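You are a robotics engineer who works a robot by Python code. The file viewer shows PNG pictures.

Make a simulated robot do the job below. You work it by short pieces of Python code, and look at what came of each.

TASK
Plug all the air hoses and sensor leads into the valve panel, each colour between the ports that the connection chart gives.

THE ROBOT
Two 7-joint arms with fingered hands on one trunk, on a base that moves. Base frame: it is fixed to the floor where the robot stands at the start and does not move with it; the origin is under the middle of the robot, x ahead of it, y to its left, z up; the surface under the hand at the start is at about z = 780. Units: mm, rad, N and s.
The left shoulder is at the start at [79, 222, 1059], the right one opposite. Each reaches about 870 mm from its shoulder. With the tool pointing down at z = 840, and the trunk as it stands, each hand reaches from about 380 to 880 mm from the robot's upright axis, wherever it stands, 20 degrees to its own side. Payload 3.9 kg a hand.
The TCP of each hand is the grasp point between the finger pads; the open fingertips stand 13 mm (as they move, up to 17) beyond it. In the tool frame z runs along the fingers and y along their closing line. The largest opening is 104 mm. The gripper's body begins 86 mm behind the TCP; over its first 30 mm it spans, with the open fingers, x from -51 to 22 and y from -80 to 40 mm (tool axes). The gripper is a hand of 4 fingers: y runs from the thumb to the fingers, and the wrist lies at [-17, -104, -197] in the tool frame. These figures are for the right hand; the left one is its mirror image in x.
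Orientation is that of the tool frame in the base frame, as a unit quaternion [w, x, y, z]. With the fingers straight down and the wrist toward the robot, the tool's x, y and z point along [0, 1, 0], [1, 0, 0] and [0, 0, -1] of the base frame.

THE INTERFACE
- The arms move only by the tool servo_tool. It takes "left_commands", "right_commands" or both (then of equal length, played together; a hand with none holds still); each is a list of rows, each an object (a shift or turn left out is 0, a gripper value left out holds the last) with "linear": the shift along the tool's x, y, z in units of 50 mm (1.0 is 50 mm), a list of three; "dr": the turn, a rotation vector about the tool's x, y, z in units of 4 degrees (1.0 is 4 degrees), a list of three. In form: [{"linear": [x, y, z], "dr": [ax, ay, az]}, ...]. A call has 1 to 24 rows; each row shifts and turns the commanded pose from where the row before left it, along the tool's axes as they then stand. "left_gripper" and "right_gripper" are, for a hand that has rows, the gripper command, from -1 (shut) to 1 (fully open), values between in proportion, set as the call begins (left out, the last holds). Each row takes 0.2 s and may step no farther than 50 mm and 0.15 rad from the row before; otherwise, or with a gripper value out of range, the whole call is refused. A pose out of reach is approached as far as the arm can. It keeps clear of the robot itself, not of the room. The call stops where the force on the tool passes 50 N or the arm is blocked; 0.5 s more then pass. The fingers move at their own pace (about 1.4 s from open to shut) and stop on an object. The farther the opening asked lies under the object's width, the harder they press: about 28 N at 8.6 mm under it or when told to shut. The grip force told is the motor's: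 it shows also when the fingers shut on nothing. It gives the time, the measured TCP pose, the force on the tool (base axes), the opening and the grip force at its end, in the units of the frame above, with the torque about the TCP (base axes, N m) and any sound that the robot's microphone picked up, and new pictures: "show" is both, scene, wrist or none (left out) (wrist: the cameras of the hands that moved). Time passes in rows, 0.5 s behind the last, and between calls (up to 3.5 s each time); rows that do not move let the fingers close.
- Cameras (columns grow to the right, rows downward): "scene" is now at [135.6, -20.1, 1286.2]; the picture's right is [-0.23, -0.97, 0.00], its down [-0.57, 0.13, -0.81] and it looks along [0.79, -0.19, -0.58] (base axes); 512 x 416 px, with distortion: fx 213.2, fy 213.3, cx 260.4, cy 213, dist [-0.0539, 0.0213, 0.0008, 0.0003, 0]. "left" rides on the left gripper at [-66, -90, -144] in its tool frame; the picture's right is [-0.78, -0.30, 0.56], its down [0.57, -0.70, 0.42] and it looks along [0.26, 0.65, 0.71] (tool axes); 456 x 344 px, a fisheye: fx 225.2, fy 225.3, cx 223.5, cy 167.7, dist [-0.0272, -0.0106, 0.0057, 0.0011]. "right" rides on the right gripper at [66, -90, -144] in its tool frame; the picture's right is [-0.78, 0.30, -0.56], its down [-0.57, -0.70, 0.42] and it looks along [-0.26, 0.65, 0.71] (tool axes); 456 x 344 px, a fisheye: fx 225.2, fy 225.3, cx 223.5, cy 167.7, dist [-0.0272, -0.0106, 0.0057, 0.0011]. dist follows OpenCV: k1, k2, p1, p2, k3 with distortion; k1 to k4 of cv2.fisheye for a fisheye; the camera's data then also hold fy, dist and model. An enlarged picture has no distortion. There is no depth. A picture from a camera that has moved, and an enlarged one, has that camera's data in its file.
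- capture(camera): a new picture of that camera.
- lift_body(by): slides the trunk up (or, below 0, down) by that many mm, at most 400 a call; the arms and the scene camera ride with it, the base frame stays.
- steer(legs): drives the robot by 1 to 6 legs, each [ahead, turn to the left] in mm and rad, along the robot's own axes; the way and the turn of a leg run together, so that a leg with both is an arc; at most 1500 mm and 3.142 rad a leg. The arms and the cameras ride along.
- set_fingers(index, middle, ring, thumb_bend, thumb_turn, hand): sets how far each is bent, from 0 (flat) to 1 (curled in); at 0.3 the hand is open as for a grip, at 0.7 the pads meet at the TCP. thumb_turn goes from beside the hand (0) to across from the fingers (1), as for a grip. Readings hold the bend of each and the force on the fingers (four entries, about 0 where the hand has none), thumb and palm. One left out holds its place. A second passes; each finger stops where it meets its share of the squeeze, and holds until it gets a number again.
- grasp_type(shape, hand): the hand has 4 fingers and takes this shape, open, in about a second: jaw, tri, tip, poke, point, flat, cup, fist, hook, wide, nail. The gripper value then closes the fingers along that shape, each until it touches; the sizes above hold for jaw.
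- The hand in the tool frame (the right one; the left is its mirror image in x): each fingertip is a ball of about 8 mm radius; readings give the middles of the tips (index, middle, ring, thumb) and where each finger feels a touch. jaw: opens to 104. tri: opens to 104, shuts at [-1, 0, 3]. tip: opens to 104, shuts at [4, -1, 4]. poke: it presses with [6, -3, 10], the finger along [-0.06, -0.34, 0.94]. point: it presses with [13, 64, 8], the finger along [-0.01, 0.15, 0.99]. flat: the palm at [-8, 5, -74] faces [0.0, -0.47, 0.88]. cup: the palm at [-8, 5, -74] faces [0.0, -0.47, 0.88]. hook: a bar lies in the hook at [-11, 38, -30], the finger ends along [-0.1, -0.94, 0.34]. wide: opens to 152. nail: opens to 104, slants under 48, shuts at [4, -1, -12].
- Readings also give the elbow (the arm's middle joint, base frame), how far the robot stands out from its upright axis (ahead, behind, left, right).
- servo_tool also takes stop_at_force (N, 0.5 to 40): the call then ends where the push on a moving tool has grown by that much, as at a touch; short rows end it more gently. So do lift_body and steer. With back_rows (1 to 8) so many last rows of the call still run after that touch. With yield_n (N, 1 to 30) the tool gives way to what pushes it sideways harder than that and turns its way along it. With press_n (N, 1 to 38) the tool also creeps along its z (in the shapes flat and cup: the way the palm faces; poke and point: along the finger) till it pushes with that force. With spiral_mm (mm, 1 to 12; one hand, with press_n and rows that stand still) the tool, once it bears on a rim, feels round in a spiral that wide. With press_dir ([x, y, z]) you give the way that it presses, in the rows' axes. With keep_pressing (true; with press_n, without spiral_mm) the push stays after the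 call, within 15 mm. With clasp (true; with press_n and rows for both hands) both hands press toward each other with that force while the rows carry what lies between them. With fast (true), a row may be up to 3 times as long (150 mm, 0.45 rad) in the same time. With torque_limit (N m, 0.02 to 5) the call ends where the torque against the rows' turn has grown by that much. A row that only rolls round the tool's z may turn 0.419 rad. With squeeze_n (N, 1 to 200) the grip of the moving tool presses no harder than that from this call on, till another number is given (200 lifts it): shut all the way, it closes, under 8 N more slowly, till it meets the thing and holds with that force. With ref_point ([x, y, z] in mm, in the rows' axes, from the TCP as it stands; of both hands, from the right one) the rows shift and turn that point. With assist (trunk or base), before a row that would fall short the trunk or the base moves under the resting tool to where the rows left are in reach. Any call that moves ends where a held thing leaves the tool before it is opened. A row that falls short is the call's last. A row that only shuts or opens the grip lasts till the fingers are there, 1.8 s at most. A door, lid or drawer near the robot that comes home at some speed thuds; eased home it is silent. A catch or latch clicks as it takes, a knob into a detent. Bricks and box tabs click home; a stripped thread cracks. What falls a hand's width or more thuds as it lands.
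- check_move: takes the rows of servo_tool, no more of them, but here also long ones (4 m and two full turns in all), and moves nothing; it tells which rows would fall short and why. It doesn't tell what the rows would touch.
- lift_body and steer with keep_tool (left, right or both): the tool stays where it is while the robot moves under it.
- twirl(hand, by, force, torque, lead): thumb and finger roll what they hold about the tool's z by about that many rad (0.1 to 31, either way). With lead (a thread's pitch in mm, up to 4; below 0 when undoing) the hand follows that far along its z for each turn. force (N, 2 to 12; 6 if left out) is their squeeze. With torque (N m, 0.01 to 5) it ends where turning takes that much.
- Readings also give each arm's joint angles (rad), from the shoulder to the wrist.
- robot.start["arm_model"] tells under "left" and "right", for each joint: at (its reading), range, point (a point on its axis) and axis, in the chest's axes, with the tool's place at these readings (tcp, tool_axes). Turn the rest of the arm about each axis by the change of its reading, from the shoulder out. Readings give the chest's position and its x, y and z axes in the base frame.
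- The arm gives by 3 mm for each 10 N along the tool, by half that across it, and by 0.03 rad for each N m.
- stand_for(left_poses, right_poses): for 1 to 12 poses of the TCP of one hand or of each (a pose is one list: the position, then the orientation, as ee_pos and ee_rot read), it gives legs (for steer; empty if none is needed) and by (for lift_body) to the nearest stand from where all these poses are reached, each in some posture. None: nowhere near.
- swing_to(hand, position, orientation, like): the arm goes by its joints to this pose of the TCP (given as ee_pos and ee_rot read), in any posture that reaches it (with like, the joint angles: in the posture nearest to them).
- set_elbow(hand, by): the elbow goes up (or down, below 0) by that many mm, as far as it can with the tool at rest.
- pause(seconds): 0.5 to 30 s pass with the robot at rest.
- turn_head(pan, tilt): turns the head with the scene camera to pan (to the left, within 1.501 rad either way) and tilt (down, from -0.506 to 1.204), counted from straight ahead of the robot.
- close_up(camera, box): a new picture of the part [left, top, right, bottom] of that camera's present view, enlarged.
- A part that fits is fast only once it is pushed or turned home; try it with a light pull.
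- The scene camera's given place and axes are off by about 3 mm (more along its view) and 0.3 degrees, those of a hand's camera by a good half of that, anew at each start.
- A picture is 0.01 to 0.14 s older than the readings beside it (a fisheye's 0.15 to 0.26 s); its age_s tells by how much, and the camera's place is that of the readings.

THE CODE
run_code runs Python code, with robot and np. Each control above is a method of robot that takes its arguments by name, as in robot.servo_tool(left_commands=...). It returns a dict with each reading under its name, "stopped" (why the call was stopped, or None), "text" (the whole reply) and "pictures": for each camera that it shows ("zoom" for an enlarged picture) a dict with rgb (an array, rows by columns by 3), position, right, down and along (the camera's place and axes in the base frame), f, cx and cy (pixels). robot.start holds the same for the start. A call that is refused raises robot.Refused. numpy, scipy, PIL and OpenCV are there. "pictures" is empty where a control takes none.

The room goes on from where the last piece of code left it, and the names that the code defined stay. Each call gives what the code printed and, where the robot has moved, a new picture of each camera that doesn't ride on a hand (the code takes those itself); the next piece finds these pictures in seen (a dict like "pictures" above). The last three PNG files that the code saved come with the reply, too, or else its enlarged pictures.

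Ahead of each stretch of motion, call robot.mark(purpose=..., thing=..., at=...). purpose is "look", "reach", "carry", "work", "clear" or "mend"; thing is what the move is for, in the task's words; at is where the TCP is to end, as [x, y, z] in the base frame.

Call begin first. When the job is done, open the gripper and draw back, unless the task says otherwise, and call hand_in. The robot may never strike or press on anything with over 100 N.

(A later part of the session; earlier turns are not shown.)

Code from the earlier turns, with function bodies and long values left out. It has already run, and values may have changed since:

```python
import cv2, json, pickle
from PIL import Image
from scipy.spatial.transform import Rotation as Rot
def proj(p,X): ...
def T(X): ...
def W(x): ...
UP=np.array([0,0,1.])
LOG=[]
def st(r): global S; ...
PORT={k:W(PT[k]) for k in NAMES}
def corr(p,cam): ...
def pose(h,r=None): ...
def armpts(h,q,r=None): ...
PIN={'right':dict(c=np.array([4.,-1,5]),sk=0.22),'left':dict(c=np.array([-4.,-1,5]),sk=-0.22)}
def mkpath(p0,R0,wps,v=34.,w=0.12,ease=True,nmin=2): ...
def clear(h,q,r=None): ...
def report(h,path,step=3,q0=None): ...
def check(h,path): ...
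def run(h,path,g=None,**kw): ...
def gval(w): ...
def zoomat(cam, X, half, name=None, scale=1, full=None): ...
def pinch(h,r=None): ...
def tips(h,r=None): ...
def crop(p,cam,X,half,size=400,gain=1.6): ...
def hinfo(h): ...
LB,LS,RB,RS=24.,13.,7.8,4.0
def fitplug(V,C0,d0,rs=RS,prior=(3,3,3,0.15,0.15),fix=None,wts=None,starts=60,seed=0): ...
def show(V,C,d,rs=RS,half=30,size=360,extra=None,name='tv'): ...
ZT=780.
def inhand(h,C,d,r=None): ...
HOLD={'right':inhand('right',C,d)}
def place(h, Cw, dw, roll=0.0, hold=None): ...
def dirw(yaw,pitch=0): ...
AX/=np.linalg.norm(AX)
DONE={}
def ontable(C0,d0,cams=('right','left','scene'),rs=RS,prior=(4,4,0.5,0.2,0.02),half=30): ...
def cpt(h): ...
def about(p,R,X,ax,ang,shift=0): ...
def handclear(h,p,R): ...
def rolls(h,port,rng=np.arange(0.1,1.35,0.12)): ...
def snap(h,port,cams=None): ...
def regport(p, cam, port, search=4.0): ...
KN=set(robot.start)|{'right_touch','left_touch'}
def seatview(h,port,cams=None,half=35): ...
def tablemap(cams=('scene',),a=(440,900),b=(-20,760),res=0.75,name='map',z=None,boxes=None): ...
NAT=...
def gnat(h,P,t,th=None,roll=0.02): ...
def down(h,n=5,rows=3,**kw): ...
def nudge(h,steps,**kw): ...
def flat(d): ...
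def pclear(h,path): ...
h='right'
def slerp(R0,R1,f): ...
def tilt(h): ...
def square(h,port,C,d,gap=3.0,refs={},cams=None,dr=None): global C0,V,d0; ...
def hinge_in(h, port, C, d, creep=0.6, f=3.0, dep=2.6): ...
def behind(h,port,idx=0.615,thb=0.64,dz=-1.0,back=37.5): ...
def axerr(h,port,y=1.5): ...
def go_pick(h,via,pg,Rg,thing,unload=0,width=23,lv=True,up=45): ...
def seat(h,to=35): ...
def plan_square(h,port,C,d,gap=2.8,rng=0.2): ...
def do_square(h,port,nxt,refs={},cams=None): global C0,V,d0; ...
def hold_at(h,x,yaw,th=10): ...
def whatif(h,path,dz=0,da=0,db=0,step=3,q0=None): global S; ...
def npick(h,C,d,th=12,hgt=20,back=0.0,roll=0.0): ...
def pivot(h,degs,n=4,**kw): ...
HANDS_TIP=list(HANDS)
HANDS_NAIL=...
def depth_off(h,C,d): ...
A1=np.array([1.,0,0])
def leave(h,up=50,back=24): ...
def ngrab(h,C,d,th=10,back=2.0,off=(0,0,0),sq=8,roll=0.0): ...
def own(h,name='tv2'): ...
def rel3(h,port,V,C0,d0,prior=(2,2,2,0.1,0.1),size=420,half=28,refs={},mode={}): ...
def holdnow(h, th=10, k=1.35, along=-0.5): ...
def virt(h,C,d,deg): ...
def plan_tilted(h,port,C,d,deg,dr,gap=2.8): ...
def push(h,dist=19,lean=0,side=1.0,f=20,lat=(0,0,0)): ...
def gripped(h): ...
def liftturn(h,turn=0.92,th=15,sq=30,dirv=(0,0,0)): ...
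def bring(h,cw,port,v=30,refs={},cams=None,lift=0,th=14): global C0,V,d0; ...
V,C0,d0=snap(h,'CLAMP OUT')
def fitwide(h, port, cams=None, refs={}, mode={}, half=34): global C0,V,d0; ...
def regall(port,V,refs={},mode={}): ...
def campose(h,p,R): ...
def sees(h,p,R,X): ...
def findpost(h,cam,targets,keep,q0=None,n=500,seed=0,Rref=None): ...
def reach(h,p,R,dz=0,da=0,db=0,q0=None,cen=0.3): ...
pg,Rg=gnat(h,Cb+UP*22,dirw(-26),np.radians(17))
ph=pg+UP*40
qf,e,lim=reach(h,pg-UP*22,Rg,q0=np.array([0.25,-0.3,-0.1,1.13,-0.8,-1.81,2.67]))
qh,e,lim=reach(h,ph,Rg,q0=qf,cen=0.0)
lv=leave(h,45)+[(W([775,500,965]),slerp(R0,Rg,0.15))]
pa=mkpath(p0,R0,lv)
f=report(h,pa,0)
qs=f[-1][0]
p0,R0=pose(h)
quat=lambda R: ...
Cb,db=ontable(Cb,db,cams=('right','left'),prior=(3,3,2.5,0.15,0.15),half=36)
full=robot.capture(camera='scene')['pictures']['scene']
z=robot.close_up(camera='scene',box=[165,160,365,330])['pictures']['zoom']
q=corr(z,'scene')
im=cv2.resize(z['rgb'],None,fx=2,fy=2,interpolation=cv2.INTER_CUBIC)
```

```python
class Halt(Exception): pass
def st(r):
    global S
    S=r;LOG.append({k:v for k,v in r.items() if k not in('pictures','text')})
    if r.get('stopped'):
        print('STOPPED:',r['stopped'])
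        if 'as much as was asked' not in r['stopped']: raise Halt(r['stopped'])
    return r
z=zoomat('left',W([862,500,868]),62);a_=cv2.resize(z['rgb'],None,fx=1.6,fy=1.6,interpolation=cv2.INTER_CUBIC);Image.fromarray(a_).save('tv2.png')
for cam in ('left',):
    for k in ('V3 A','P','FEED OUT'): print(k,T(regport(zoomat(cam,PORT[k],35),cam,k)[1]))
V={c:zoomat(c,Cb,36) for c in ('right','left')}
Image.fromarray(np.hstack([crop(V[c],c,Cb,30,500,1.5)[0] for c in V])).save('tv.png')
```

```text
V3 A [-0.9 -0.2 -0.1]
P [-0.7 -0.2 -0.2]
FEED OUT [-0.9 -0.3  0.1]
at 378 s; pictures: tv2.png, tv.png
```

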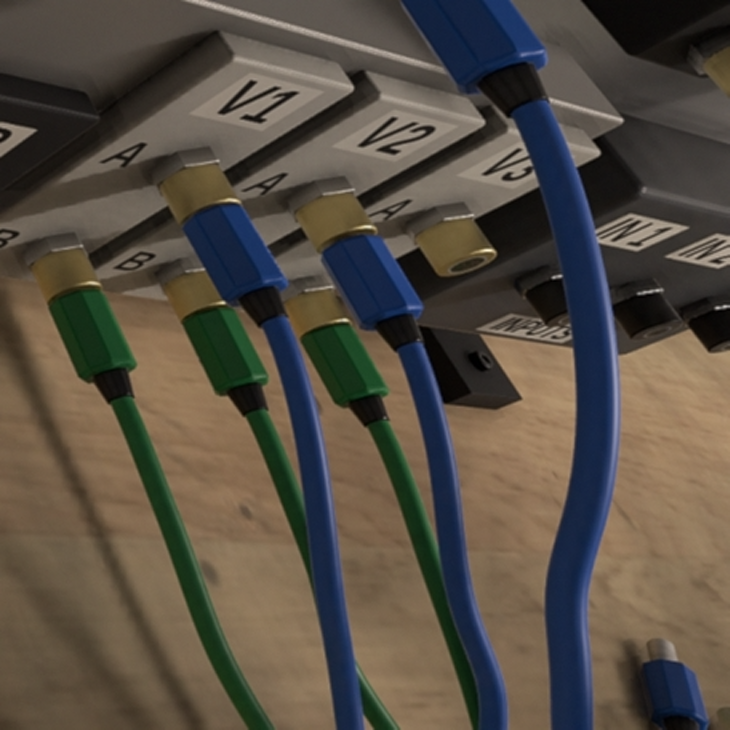

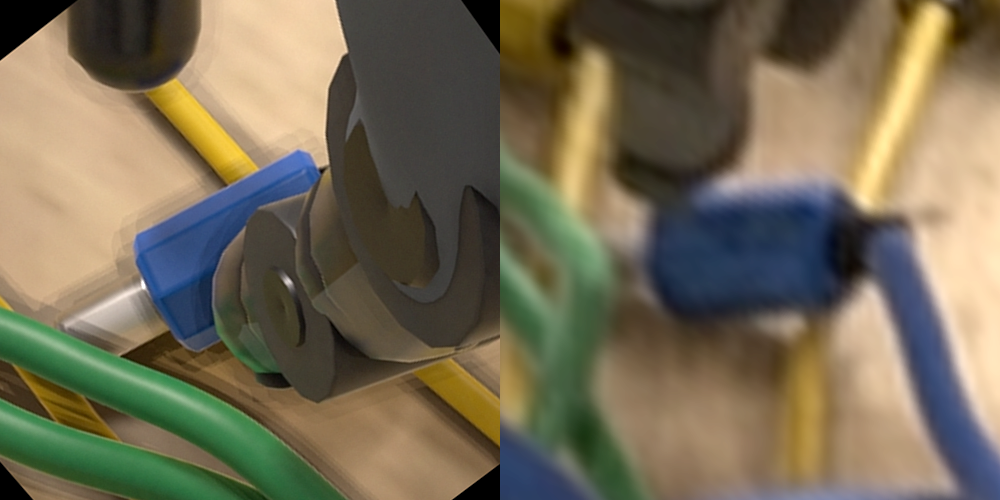

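```python
C1,d1,sc=fitplug(V,W([674,323,790.2]),dirw(-38,-14),prior=(3,3,0.6,0.15,0.03));show(V,C1,d1,size=500);print(T(C1),T(d1),np.degrees(np.arctan2(T(d1)[1],T(d1)[0])),sc)
p0,R0=pose(h);PIN[h].update(NAT[h]);p1=C1-flat(d1)*2.0-UP*0.5-R0@PIN[h]['c'];print(T(p1-p0),check(h,mkpath(p0,R0,[(p1,R0)],v=8)))
ft=np.array(S[h+'_fingertips']);print([T(p1+R0@ft[i]) for i in (0,3)])
```

```text
[674.7 324.8 789.8] [ 0.8 -0.5 -0.2] -30.78963905196316 [0.6 0.7]
[ -2.6   3.5 -24.3] every row is in reach
[array([663.6, 308.8, 787.8]), array([681.6, 342.4, 788.9])]
at 378 s; pictures: scene, tv.png
```

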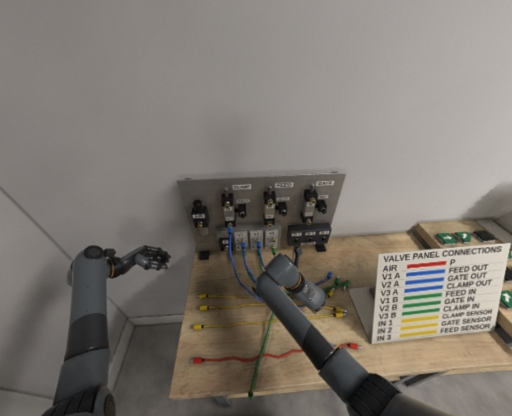

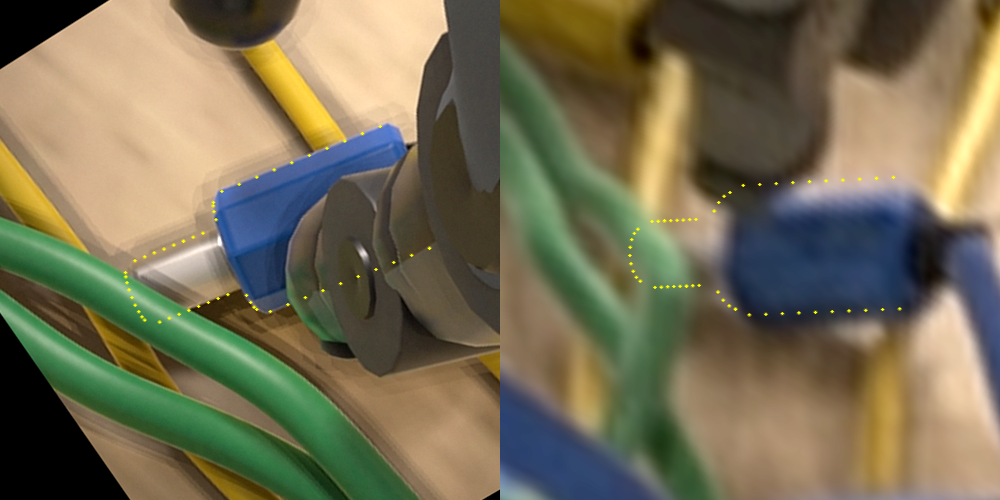

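```python
p1=p1+flat(d1)*3
robot.mark(purpose='reach',thing='blue hose, second plug',at=p1.tolist())
run(h,mkpath(p0,R0,[(p1+UP*3,R0)],v=9));down(h,n=3,rows=2)
down(h,n=3,rows=3,right_gripper=-1,squeeze_n=9)
own(h)
HOLD[h]=inhand(h,C1,d1);PIN[h]['sk']=0.33
Xs=W([787,345,ZT+7.5]);ps,Rs=place(h,Xs,dirw(5,-4),0.0);print(T(ps),np.degrees(np.arccos(-Rs[2,2])))
pa=mkpath(*pose(h),[(pose(h)[0]-flat(d1)*10+UP*6,R0),(pose(h)[0]-flat(d1)*6+UP*36,slerp(R0,Rs,0.35)),(ps+W([-25,-3,40]),Rs),(ps+UP*5,Rs)],v=22);f=report(h,pa,0);print(check(h,pa))
```

```text
t 378.9 right at [671.4 326.4 795.1] err [-0.  -0.3  1.4] rot 0.005 F [-0.3 -0.8 -0.5] w 20.9 gf 0.1
t 379.6 w 20.9 gf 0.1 ff [0.0, 0.0, 0.1, 0.0, 0.0, 0.0] F [0.7 0.2 0. ] tips [7.8, 18.3, 4.4] [-0.8, -18.9, 3.0] touch None
 [667.5 307.1 791.5] [685.2 340.9 792.5] [] [672.7 326.5 785.9]
t 381.5 w 11.0 gf 9.0 ff [7.2, 0.0, 0.0, 0.1, 10.3, 0.1] F [0.7 1.  3.5] tips [7.8, 10.8, 4.1] [-2.6, -15.1, 2.2] touch [[6.0, 5.6, 3.7], None, None, [-2.0, -10.4, 5.5]]
 [674.2 312.9 790.1] [683.1 339.4 790.4] [array([676.2, 318. , 790.3]), None, None, array([681.4, 335. , 787.1])] [671.  333.6 791.1]
[785.4 346.2 790. ] 27.641619821569773
10 [785. 346. 795.] [ 0.35  0.2  -0.7   1.24 -0.26 -1.47  2.57] e0.0 {'chart': (177, 'fore'), 'table': 10, 'panel': 78, 'elb': array([ 384.,  278., 1034.])}
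min chart (128, 'hand') table 10 panel 78 maxerr 0.0
every row is in reach
at 382 s; pictures: scene, tv2.png
```

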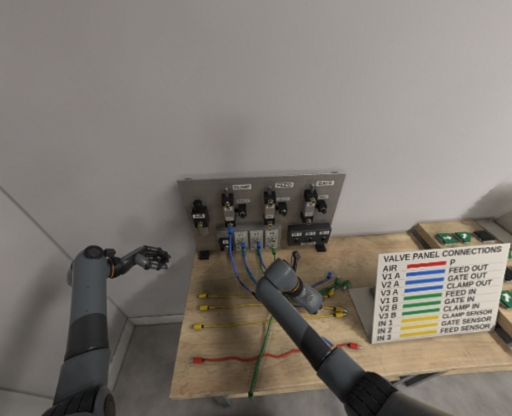

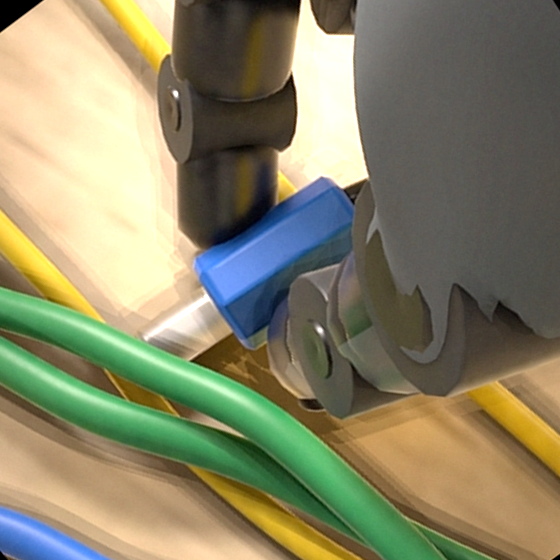

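```python
robot.mark(purpose='carry',thing='blue plug to a clear spot, for a deeper grip',at=ps.tolist())
run(h,mkpath(*pose(h),[(pose(h)[0]-flat(d1)*10+UP*6,R0),(pose(h)[0]-flat(d1)*6+UP*36,slerp(R0,Rs,0.35)),(ps+W([-25,-3,40]),Rs),(ps+UP*4,Rs)],v=22));hinfo(h)
assert S[h+'_finger forces'][0]>3
p0,R0=pose(h);pn,Rn=npick(h,Xs,dirw(5),th=21,hgt=32)
robot.mark(purpose='reach',thing='blue plug, nail grip',at=pn.tolist())
run(h,[(p0-UP*1,R0),(p0,R0)]+mkpath(p0,R0,[(p0+UP*18,slerp(R0,Rn,0.5))],ease=False),g=gval(26))
st(robot.grasp_type(shape='nail',hand=h));HANDS=HANDS_NAIL;HANDS[8]=((3,-33,-19),11);HANDS[9]=((2,-47,-45),14)
Cb,db=ontable(Xs,dirw(5),cams=('right','left'),prior=(6,6,1.0,0.3,0.05),half=45)
```

```text
t 384.2 right at [782.3 346.2 792.7] err [-3.1 -0.  -1.3] rot 0.003 F [-0.  -0.7  0.6] w 10.9 gf 8.9
t 384.2 w 10.9 gf 8.9 ff [8.1, 0.0, 0.0, 0.0, 7.9, 0.0] F [-0.  -0.7  0.6] tips [7.8, 10.8, 4.1] [-0.9, -14.3, 1.4] touch [[6.2, 5.8, 4.2], None, None, [1.4, -8.0, 2.9]]
t 385.4 right at [783.7 346.2 809.4] err [ 1.4  0.1 -1.3] rot 0.005 F [-0.1 -0.1 -0.2] w 25.1 gf 0.1
plug [784.8 341.  787.7] yaw -21.4 pitch 0.4 [0.1 0.6] ['right', 'left']
at 387 s; pictures: scene, tv.png
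```

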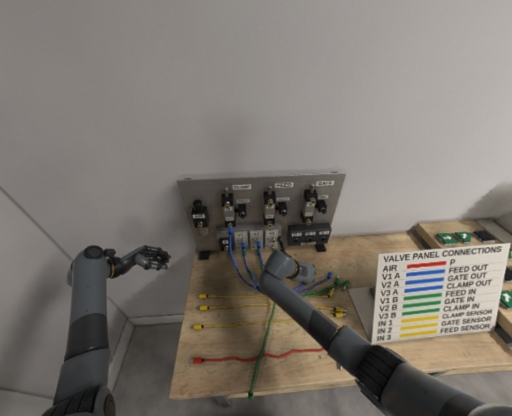

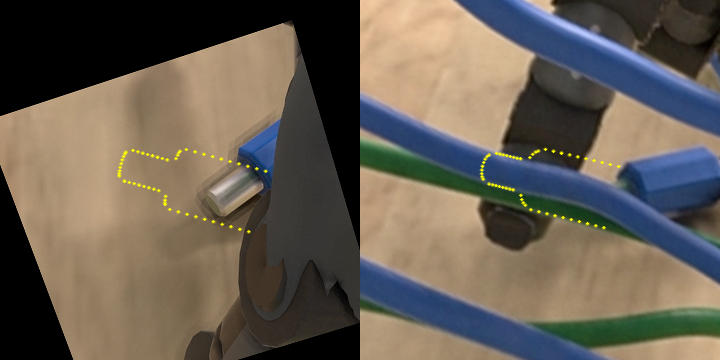

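```python
def findplug(X,yaws,cams,rs=RS,span=14,half=45):
    V={c:z for c in cams for z in [zoomat(c,X,50)] if z is not None};best=None
    for y in yaws:
        o=fitplug(V,X,dirw(y),rs=rs,prior=(span/2,span/2,0.7,0.2,0.04),starts=80)
        if best is None or o[2].sum()>best[2].sum(): best=o
    C,d,sc=best;show(V,C,d,rs,half=half);print('plug',T(C),'yaw %.1f'%np.degrees(np.arctan2(T(d)[1],T(d)[0])),'pitch %.1f'%np.degrees(np.arcsin(d[2])),sc);return C,d
Cb,db=findplug(W([757,338,787.8]),(0,20,40),('right','left'))
tablemap(['scene'],(640,860),(180,520),0.4)
```

```text
plug [761.4 346.7 787.4] yaw -12.2 pitch -1.3 [0.3 0.7]
at 392 s; pictures: tv.png, map.png
```

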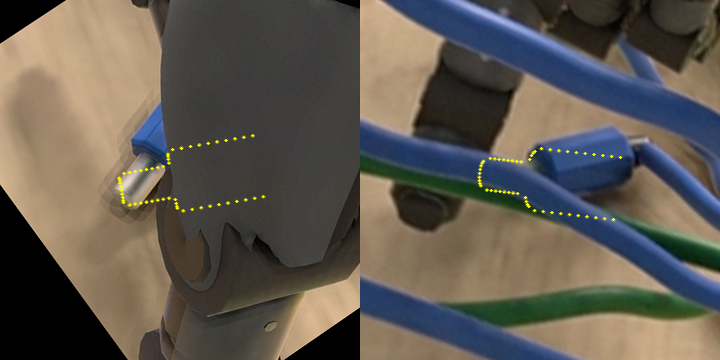

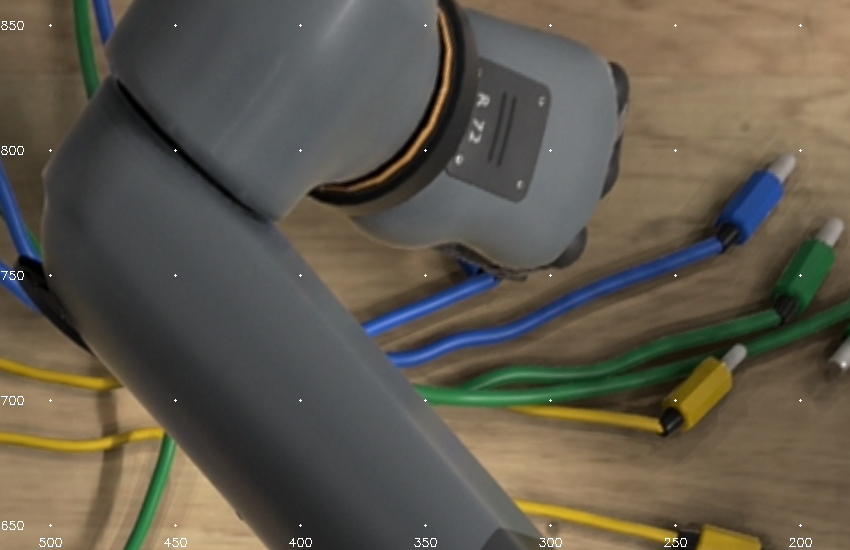

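```python
Cb=W([760,333,790]);db=dirw(30,-12)
pg,Rg=npick(h,Cb,db,th=14,hgt=30);pa=mkpath(*pose(h),[(pg,Rg)],v=8,w=0.07);ok=check(h,pa);print(ok,len(pa))
run(h,pa,g=gval(24),squeeze_n=8);hinfo(h)
V={c:zoomat(c,Cb,45) for c in ('right','left')}
Cb,db,sc=fitplug(V,Cb,db,prior=(5,5,3,0.25,0.2),starts=150);show(V,Cb,db,half=40,size=450);print(T(Cb),T(db),np.degrees(np.arctan2(T(db)[1],T(db)[0])),sc)
```

```text
every row is in reach 8
t 396.0 right at [757.3 332.6 805.9] err [-1.4 -0.1  1.4] rot 0.007 F [ 0.1 -0.1  0.3] w 24.2 gf 0.1
t 396.0 w 24.2 gf 0.1 ff [0.0, 0.1, 0.1, 0.1, 0.0, 0.0] F [ 0.1 -0.1  0.3] tips [8.8, 17.3, -11.8] [1.1, -20.6, -12.6] touch None
[762.7 331.7 784.6] [ 0.9  0.5 -0. ] 31.59145817895914 [0.7 0.6]
at 396 s; pictures: scene, tv.png
```

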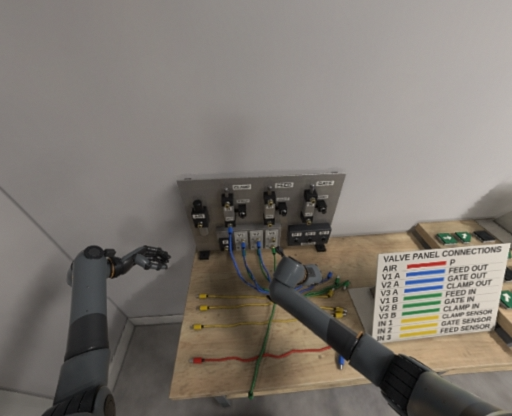

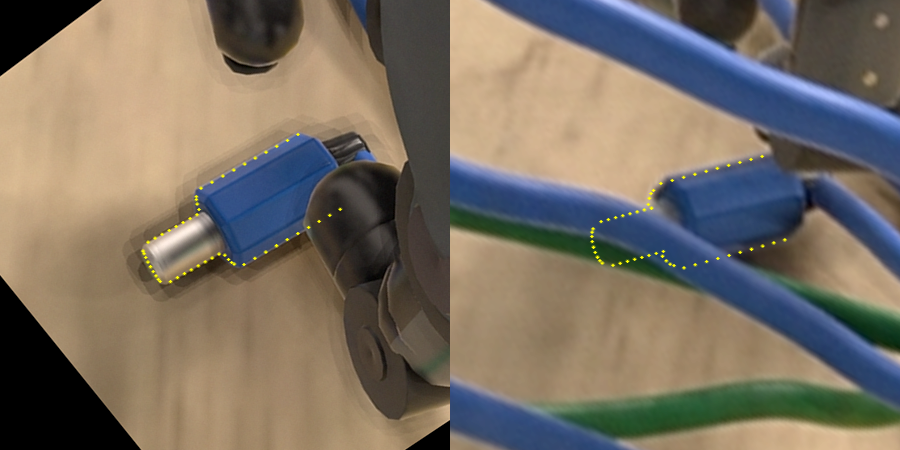

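```python
Cb,db=ontable(W([762,333,787.5]),dirw(31),cams=('right',),prior=(4,4,0.3,0.2,0.01),half=45)
def holdnat(h,th=19,along=2.5):
    sg=1 if h=='right' else -1;t=np.radians(th);sk=np.radians(-21)
    dl=np.array([np.cos(t)*np.cos(sk),np.cos(t)*np.sin(sk),np.sin(t)]);c=np.array([3.7,-1.8,-12.3])+along*dl
    HOLD[h]=(c*[sg,1,1],dl*[sg,1,1]);PIN[h]['sk']=-sk*sg
holdnat(h);rolls(h,'V3 A',np.arange(0.0,1.7,0.08))
```

```text
plug [763.  333.4 787.5] yaw 32.8 pitch 0.0 [0.7] ['right']
0.0 [ 911.  498. 1051.] (10.1, 'box525/8')
0.08 [ 911.  485. 1056.] (-1.9, 'box450/11')
0.16 [ 911.  471. 1060.] (-15.3, 'box450/11')
0.24 [ 911.  458. 1062.] (-17.0, 'box450/11')
0.32 [ 911.  444. 1063.] (-17.0, 'box450/11')
0.4 [ 911.  430. 1064.] (-15.5, 'box450/11')
0.48 [ 910.  416. 1063.] (-1.7, 'box450/11')
0.56 [ 910.  403. 1061.] (1.9, 'box402/11')
0.64 [ 910.  389. 1058.] (-1.1, 'box402/11')
0.72 [ 910.  376. 1054.] (0.3, 'box402/11')
0.8 [ 910.  363. 1049.] (9.4, 'box402/11')
0.88 [ 910.  351. 1042.] (8.7, 'box306/11')
0.96 [ 910.  339. 1035.] (-3.2, 'box306/11')
1.04 [ 910.  328. 1027.] (-14.4, 'box306/11')
1.12 [ 910.  317. 1018.] (-17.0, 'box306/11')
1.2 [ 910.  307. 1009.] (-17.0, 'box306/11')
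1.28 [910. 298. 998.] (-17.0, 'box306/11')
1.36 [910. 290. 987.] (-17.0, 'box306/11')
1.44 [910. 283. 975.] (-12.8, 'box306/11')
1.52 [910. 277. 963.] (-6.6, 'box306/11')
1.6 [910. 271. 950.] (-1.4, 'V3 B/0')
1.68 [910. 267. 937.] (-5.1, 'box285/11')
at 396 s; pictures: tv.png
```

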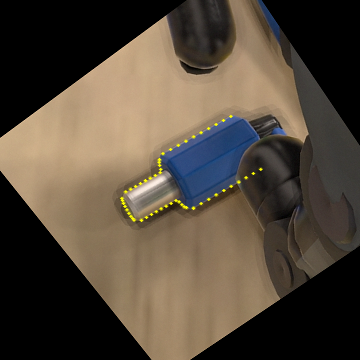

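```python
def slidepivot(h,to,shift=(0,0,0),n=4,rows=4):
    p0,R0=pose(h);Xp=pinch(h);ft=tips(h);ax=W(ft[0]-ft[3])*(1 if h=='right' else -1);ax[2]=0;ax/=np.linalg.norm(ax);a=np.radians(to-tilt(h));sh=W(np.array(shift,float))
    pa=[about(p0,R0,Xp,ax,a*min(1,(i+1)/rows)**1.5,sh*min(1,(i+1)/(rows-1))) for i in range(rows+1)]
    run(h,pa,press_n=n,press_dir=(pa[len(pa)//2][1].T@-UP).tolist());hinfo(h);print(tips(h)[0],tips(h)[3],cpt(h),'tilt %.1f'%tilt(h))
def bringn(h,cw,port,v=28,cams=None,refs={},lift=20,sq=30,th=19):
    p,R=pose(h);holdnat(h,th);w=[place(h,W(x),dirw(y),r_) for x,y,r_ in cw]
    robot.mark(purpose='carry',thing='plug to '+port,at=w[-1][0].tolist())
    run(h,mkpath(p,R,[(p+UP*lift,R)]+w,v=v),squeeze_n=sq);hinfo(h)
    return fitwide(h,port,cams,refs)
X=T(PORT['V3 A']);cw=[((800,385,865),15,0.5),((820,425,890),3,0.8),((X[0]-38,X[1],X[2]),0,0.84)]
ngrab(h,Cb,db,th=13,back=2.5)
if gripped(h):
    slidepivot(h,26,(24,16,0));C,d=bringn(h,cw,'V3 A');nxt=plan_square(h,'V3 A',C,d)
else: own(h)
```

```text
t 397.3 right at [761.5 332.7 775.1] err [ 2.1  1.2 -0.5] rot 0.006 F [-0.1  1.1  2.1] w 23.0 gf 0.0
t 397.9 w 23.5 gf 0.0 ff [0.3, 0.0, 0.1, 0.1, 2.8, 0.1] F [1.1 2.1 4.3] tips [9.8, 19.0, -11.6] [0.4, -21.5, -13.6] touch [[4.1, 13.8, -3.9], None, None, [-3.7, -13.2, -4.8]]
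 [773.1 315.6 787.9] [753.5 352.3 788.4] [array([768. , 319.8, 779.2]), None, None, array([753.6, 343.9, 778.8])] [760.6 332.8 774.7]
t 399.0 w 12.6 gf 7.6 ff [4.1, 0.1, 0.0, 0.0, 5.3, 0.0] F [-0.   1.1  2.1] tips [7.8, 10.4, -12.4] [0.1, -16.4, -15.0] touch [[6.5, 6.3, -12.4], None, None, [1.1, -11.6, -11.7]]
 [768.8 321.8 787.6] [754.2 345.7 788.8] [array([766.5, 325.5, 787.3]), None, None, array([757. , 341.5, 785.7])] [742.2 337.5 770.5]
tips apart 28.0 z [787.6 788.8]
t 400.5 right at [787.9 349.1 775.3] err [-0.3  0.5  1.4] rot 0.004 F [-1.   0.1  4.2] w 9.9 gf 7.8
t 400.5 w 9.9 gf 7.8 ff [7.3, 0.0, 0.0, 0.0, 9.2, 0.0] F [-1.   0.1  4.2] tips [7.8, 10.4, -12.4] [0.2, -15.7, -15.4] touch [[5.7, 5.1, -12.1], None, None, [0.0, -8.9, -11.8]]
[792.6 338.4 788.9] [777.9 361.4 790.5] [776.6 347.7 772.7] tilt 25.8
t 403.6 right at [840.3 444.6 879.9] err [-0.8  1.4 -2. ] rot 0.006 F [1.3 0.1 0. ] w 8.9 gf 11.8
t 403.6 w 8.9 gf 11.8 ff [11.5, 0.0, 0.0, 0.0, 11.3, 0.0] F [1.3 0.1 0. ] tips [8.1, 8.9, -11.8] [-0.2, -14.8, -14.1] touch [[6.1, 5.1, -13.0], None, None, [1.5, -9.7, -13.8]]
right cyl [ 2.4 -0.8 -0.4] 0.65 ring [3.2 2.5 1.2] 0.19 cyl
left cyl [-1.5 -0.5 -0. ] 0.95 ring [-1.3 -0.4  0. ] 0.44 cyl
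axis [ 0.999 -0.034  0.011] hold [  2.5  -1.4 -10.9] [ 0.899 -0.329  0.29 ] [0.5 0.5] tip-port [-17.    1.8  -2.9]
plug centre from the pinch: along -1.2, outward 2.4
roll -0.0 (9.5, 'plate/11') cam [ 902.7  356.7 1045.9]
at 404 s; pictures: scene, tv.png
```

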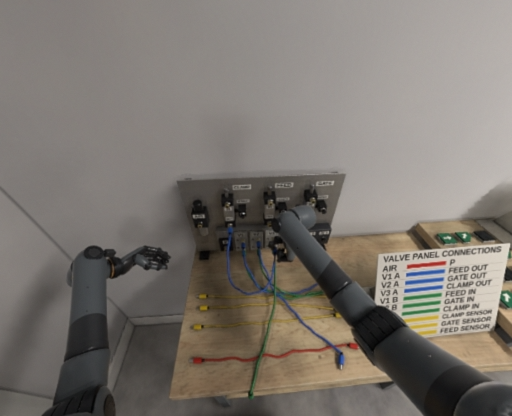

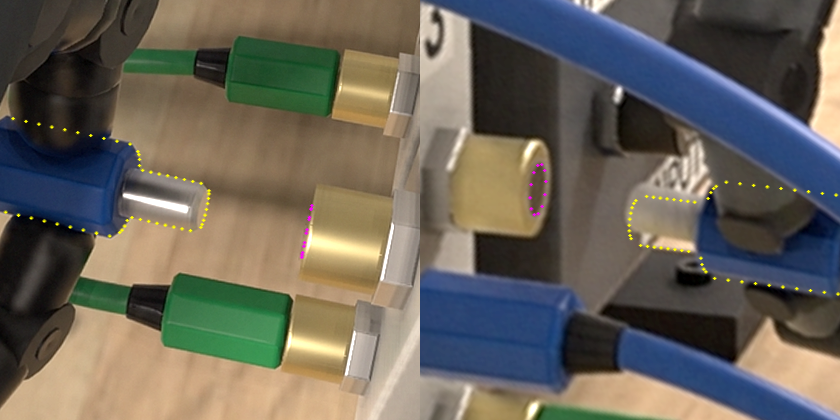

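```python
def do_square(h,port,nxt,refs={},cams=None,mode={},**kw):
    global V,C0,d0
    run(h,mkpath(*pose(h),[nxt],v=8,w=0.08),stop_at_force=4,**kw)
    V,C0,d0=snap(h,port,cams);hinfo(h)
    return rel3(h,port,V,C0,d0,refs=refs,mode=mode,half=22,size=480)
nxt=(nxt[0]-UP*1.2-AX*0.5,nxt[1])
C,d=do_square(h,'V3 A',nxt,squeeze_n=26)
```

```text
t 404.8 right at [853.5 441.4 882.3] err [-0.3 -0.7  0.4] rot 0.005 F [ 1.  -0.4  0.1] w 8.7 gf 11.6
t 404.8 w 8.7 gf 11.6 ff [10.8, 0.0, 0.0, 0.0, 10.6, 0.0] F [ 1.  -0.4  0.1] tips [7.5, 10.5, -12.4] [-0.2, -14.8, -14.1] touch [[5.7, 4.2, -11.6], None, None, [2.6, -8.9, -12.8]]
right cyl [ 2.1  0.2 -0.2] 0.35 ring [-5.1  1.6  1.5] 0.32 cyl
left cyl [-1.2 -0.3 -0.2] 0.94 ring [-1.  -0.3 -0.1] 0.46 ring
axis [ 0.996 -0.052  0.073] hold [  2.9  -0.9 -11.4] [ 0.909 -0.358  0.214] [0.4 0.6] tip-port [-3.7 -2.6  1. ]
plug centre from the pinch: along -0.7, outward 2.0
at 405 s; pictures: scene, tv.png
```

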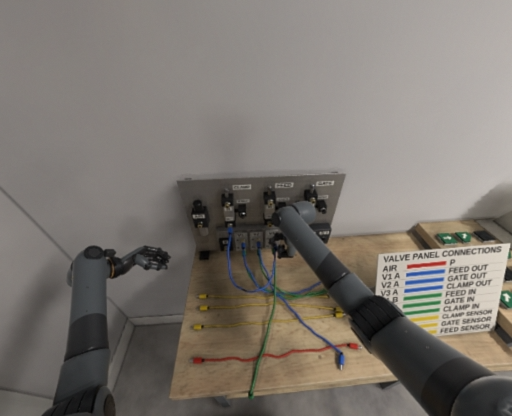

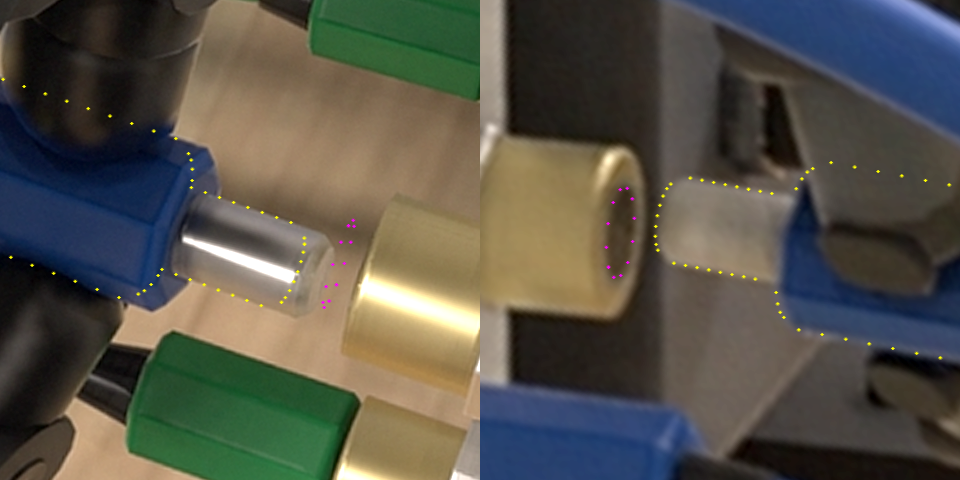

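```python
robot.mark(purpose='work',thing='plug the blue hose into V3 A',at=(pose(h)[0]+AX*16).tolist())
r,up=hinge_in(h,'V3 A',C,d,creep=0.2,f=4.5,dep=3.2);print(up)
if not r['stopped']:
    r=nudge(h,[up*0.5+[0.7,0,0],up*0.5+[1.5,0,0],A1*1.0,A1*0,A1*0],right_gripper=-1,squeeze_n=27)
seatview(h,'V3 A');print(T(pose(h)[0]+pose(h)[1]@[68,-95,-150]))
```

```text
moved [7.4 2.9 0.1] cpt [859.2 420.1 912.3] ['stops so far: 1, the hardest at 64 N']
t 405.7 w 8.7 gf 12.5 ff [10.8, 0.0, 0.0, 0.0, 10.6, 0.0] F [-1.8 -0.2 -0.3] tips [7.5, 10.5, -12.4] [-0.2, -14.8, -14.1] touch [[6.0, 4.8, -11.8], None, None, [3.4, -9.0, -13.0]]
depth 3.7318192545647526
[ 0.  -1.4  1.9]
moved [ 0.7 -1.2  0.8] cpt [864.7 435.8 874. ] ['left_mean force: [0.29, 0.18, -0.14]', 'right_mean force: [-3.36, 2.84, -2.23]', 'stops so far: 1, the hardest at 64 N']
t 406.7 w 8.0 gf 26.7 ff [23.2, 0.1, 0.0, 0.0, 21.4, 0.1] F [-4.7  0.  -1.6] tips [8.1, 9.2, -12.1] [-1.1, -13.1, -15.1] touch [[6.6, 6.2, -12.7], None, None, [1.4, -8.3, -14.2]]
[ 909.5  357.6 1046.1]
at 407 s; pictures: scene, tv.png
```

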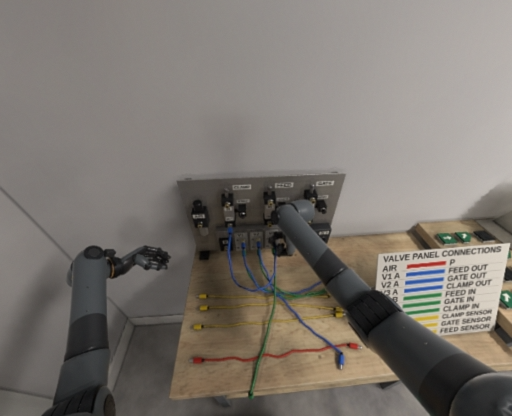

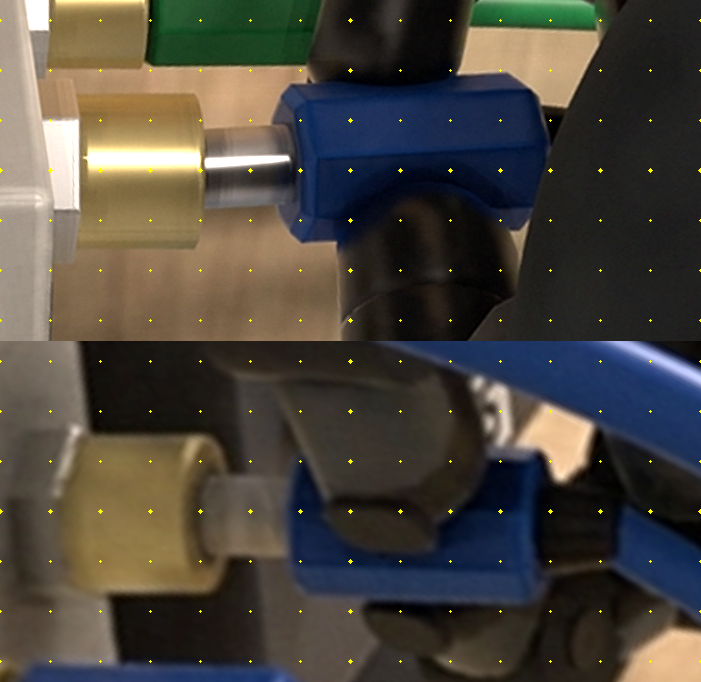

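```python
ok=push(h,17,lean=6,side=1.6,f=22)
seatview(h,'V3 A')
```

```text
t 408.3 right at [873.9 441.5 882.1] err [-6.2 -2.4 -2.5] rot 0.008 F [-20.8  -0.6  -2.6] w 8.7 gf 27.0
['stops so far: 1, the hardest at 64 N'] moved [12.3 -1.7 -1.1]
t 408.3 w 8.7 gf 27.0 ff [22.9, 0.0, 0.1, 0.1, 22.4, 0.0] F [-20.8  -0.6  -2.6] tips [8.2, 8.5, -13.4] [-5.4, -11.4, -15.9] touch [[5.8, 4.8, -12.7], None, None, [-3.1, -5.5, -15.2]]
at 408 s; pictures: scene, tv.png
```

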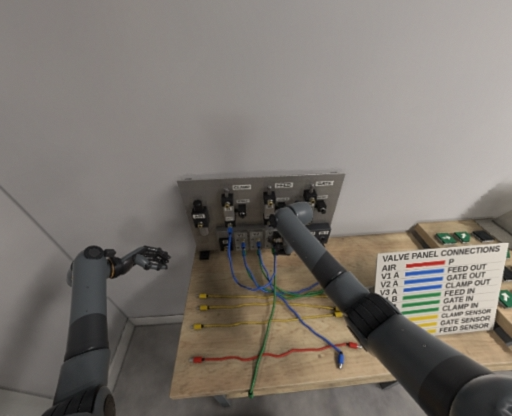

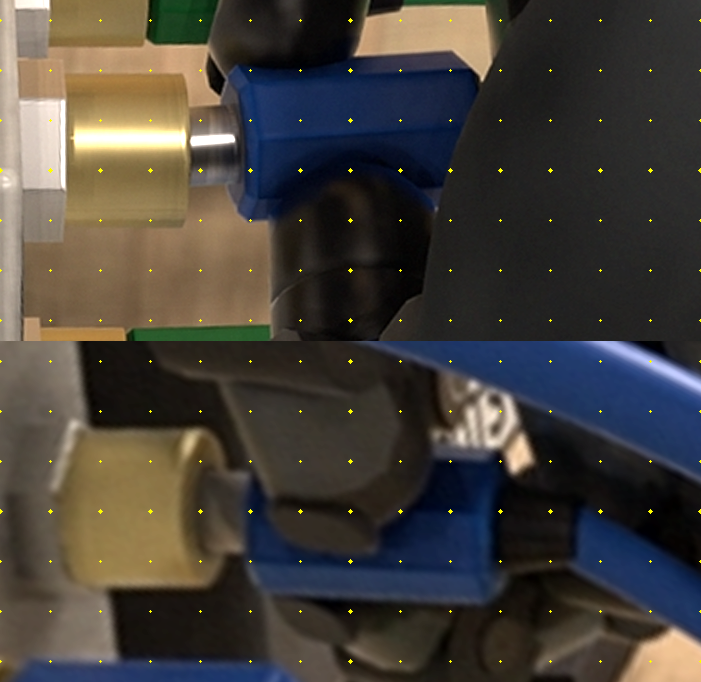

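```python
r=nudge(h,[(0,0.8,1.3),(0,0.7,1.2),(1.0,0.3,0.4),(1.0,0,0)])
seatview(h,'V3 A')
```

```text
moved [4.7 0.6 0.9] cpt [880.  428.4 886.8] ['heard: snap', 'stops so far: 1, the hardest at 64 N']
t 409.5 w 8.3 gf 27.2 ff [26.4, 0.1, 0.0, 0.0, 20.8, 0.0] F [-16.8  -3.3  -5.4] tips [7.6, 10.6, -13.4] [-5.4, -11.4, -15.9] touch [[6.1, 6.8, -12.3], None, None, [-3.6, -5.3, -15.6]]
at 410 s; pictures: scene, tv.png
```

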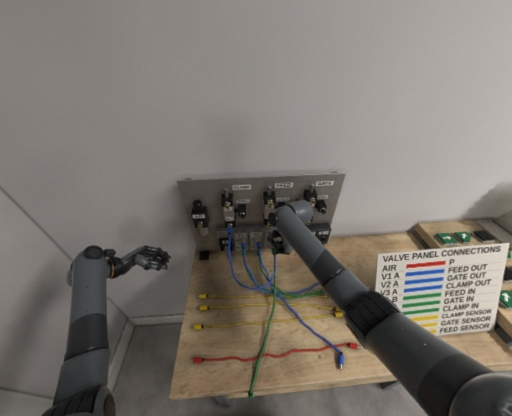

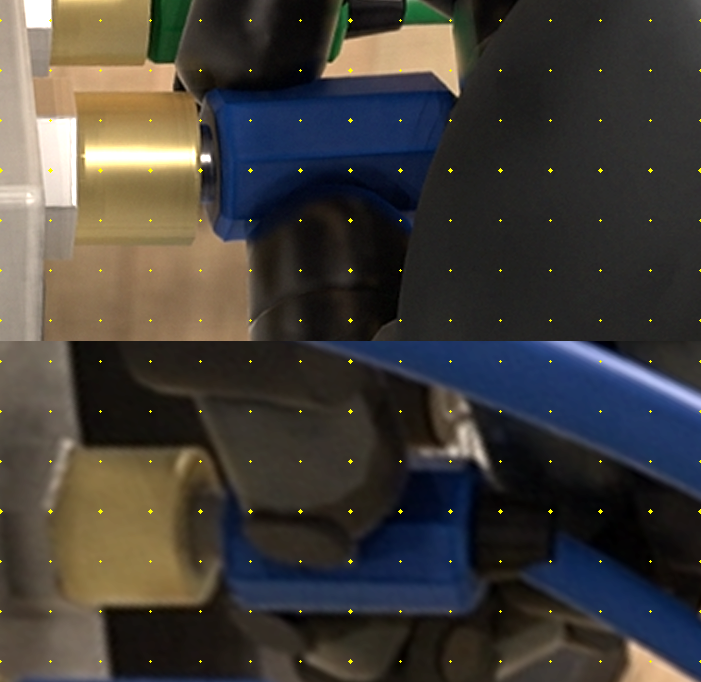

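```python
KN=list(KN)+['stops so far']
robot.mark(purpose='clear',thing='blue hose at V3 A',at=(pose(h)[0]-AX*12).tolist())
nudge(h,[(-6,-0.8,-1.5)])
nudge(h,[(0,0,0),(-3,0,0),(-5,0,0)],right_gripper=gval(23),squeeze_n=10)
seatview(h,'V3 A')
```

```text
moved [-1.3 -0.2  0.8] cpt [885.2 430.5 882.4] []
t 410.0 w 8.0 gf 27.1 ff [26.8, 0.0, 0.0, 0.1, 21.9, 0.0] F [-6.3 -4.  -3.6] tips [7.6, 10.6, -13.4] [-5.5, -11.4, -16.4] touch [[5.6, 6.7, -12.2], None, None, [-2.9, -6.1, -14.6]]
moved [-5.9  0.8  2.6] cpt [905.2 416.9 911.4] []
t 412.7 w 23.4 gf 0.0 ff [0.1, 0.0, 0.0, 0.1, 0.1, 0.1] F [0.2 0.4 0.2] tips [8.8, 18.1, -12.4] [-0.6, -20.4, -12.5] touch None
at 413 s; pictures: scene, tv.png
```

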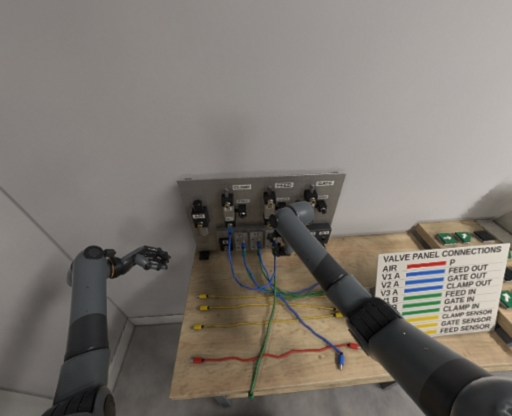

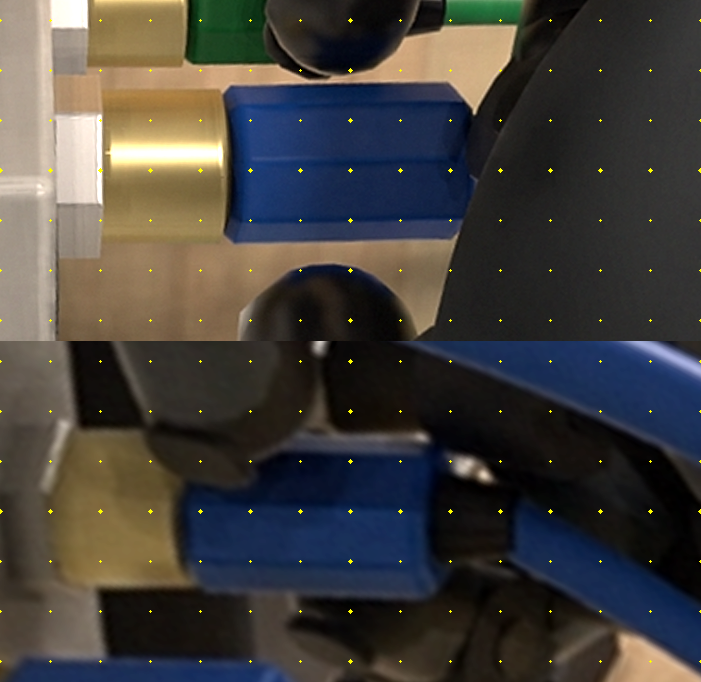

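```python
DONE['V3 A']='b1'
z=zoomat('left',W([740,210,790]),70);a_=cv2.resize(z['rgb'],None,fx=1.5,fy=1.5,interpolation=cv2.INTER_CUBIC);Image.fromarray(a_).save('tv2.png')
HANDS=HANDS_TIP
Cb=W([779,220,787.5]);db=dirw(-38);p0,R0=pose(h);u=-R0[:,2];u=u-AX*(u@AX);u/=np.linalg.norm(u)
for yw,tl in ((-30,8),(-24,8),(-20,8),(-24,16)):
    pg,Rg=gnat(h,Cb+UP*22,dirw(yw),np.radians(tl))
    mid=(W([790,330,900]),slerp(R0,gnat(h,Cb,dirw(-5),np.radians(tl))[1],0.6))
    pa=mkpath(p0,R0,[(p0-AX*22+u*8,R0),(p0-AX*50+u*35,R0),mid,gnat(h,Cb+W([-3,12,60]),dirw(yw+8),np.radians(tl)),(pg,Rg),(pg-UP*21,Rg)]);print(yw,tl,len(pa),pclear(h,pa[3:]));f=report(h,pa,0);print(check(h,pa))
```

```text
-30 8 15 ((4.7, 'GATE SENSOR/11'), 8)
14 [775. 223. 791.] [ 0.81  0.2  -0.7   0.55  0.38 -1.71  2.78] e0.0 {'chart': (116, 'fore'), 'table': 18, 'panel': -11, 'elb': array([ 497.,  299., 1117.])}
min chart (106, 'fore') table 18 panel -21 maxerr 0.0
every row is in reach
-24 8 14 ((12.4, 'GATE IN/11'), 5)
13 [775. 222. 791.] [ 0.74  0.25 -0.72  0.69  0.34 -1.73  2.73] e0.0 {'chart': (110, 'fore'), 'table': 18, 'panel': -8, 'elb': array([ 483.,  282., 1104.])}
min chart (103, 'fore') table 18 panel -21 maxerr 0.0
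every row is in reach
-20 8 14 ((11.5, 'GATE OUT/11'), 8)
13 [775. 222. 791.] [ 0.7   0.28 -0.73  0.77  0.31 -1.73  2.69] e0.0 {'chart': (106, 'fore'), 'table': 18, 'panel': -4, 'elb': array([ 476.,  272., 1098.])}
min chart (101, 'fore') table 18 panel -21 maxerr 0.0
every row is in reach
-24 16 14 ((23.3, 'GATE OUT/11'), 9)
13 [775. 222. 790.] [ 0.63  0.28 -0.7   0.87  0.21 -1.72  2.84] e0.0 {'chart': (110, 'fore'), 'table': 14, 'panel': 13, 'elb': array([ 459.,  266., 1084.])}
min chart (101, 'hand') table 14 panel -21 maxerr 0.0
every row is in reach
at 413 s; pictures: scene, tv2.png
```

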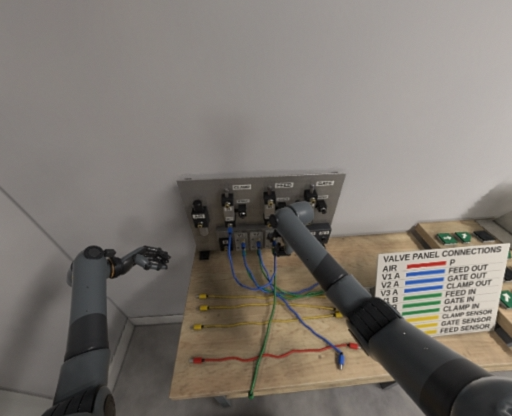

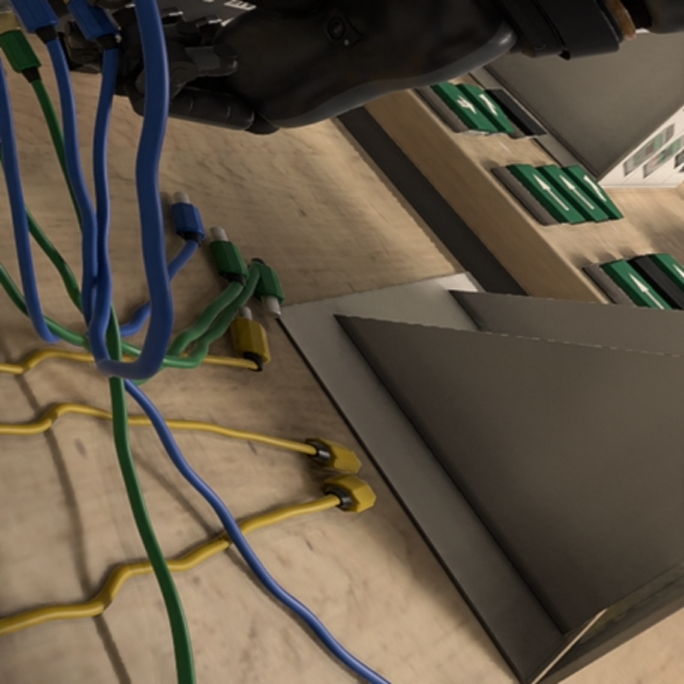

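```python
pg,Rg=gnat(h,Cb+UP*22,dirw(-26),np.radians(14))
mid=(W([790,330,895]),slerp(R0,gnat(h,Cb,dirw(-5),np.radians(14))[1],0.6))
robot.mark(purpose='clear',thing='blue hose at V3 A',at=mid[0].tolist())
run(h,mkpath(p0,R0,[(p0-AX*22+u*8,R0),(p0-AX*50+u*35,R0),mid]))
robot.mark(purpose='reach',thing='blue hose from V1 A, free plug',at=pg.tolist())
st(robot.grasp_type(shape='tip',hand=h))
run(h,mkpath(*pose(h),[gnat(h,Cb+W([-3,12,60]),dirw(-18),np.radians(14)),(pg,Rg)],v=24),g=gval(21),squeeze_n=9);hinfo(h)
Cb,db=findplug(Cb,(-38,),('right',),span=8)
tablemap(['scene'],(680,860),(120,420),0.4)
```

```text
t 415.0 right at [789.2 329.5 895.3] err [-0.8 -0.5  0.3] rot 0.006 F [-0.2  0.7 -0.3] w 23.4 gf 0.0
t 418.1 right at [775.2 222.3 810.1] err [ 0.3 -0.1 -1.2] rot 0.007 F [-0.4  1.2  0.4] w 21.6 gf 0.1
t 418.1 w 21.6 gf 0.1 ff [0.0, 0.0, 0.1, 0.0, 0.1, 0.1] F [-0.4  1.2  0.4] tips [7.8, 14.8, 4.0] [-0.2, -20.4, 2.8] touch None
plug [778.2 219.9 787.4] yaw -38.6 pitch -0.0 [0.6]
at 418 s; pictures: scene, tv.png, map.png
```

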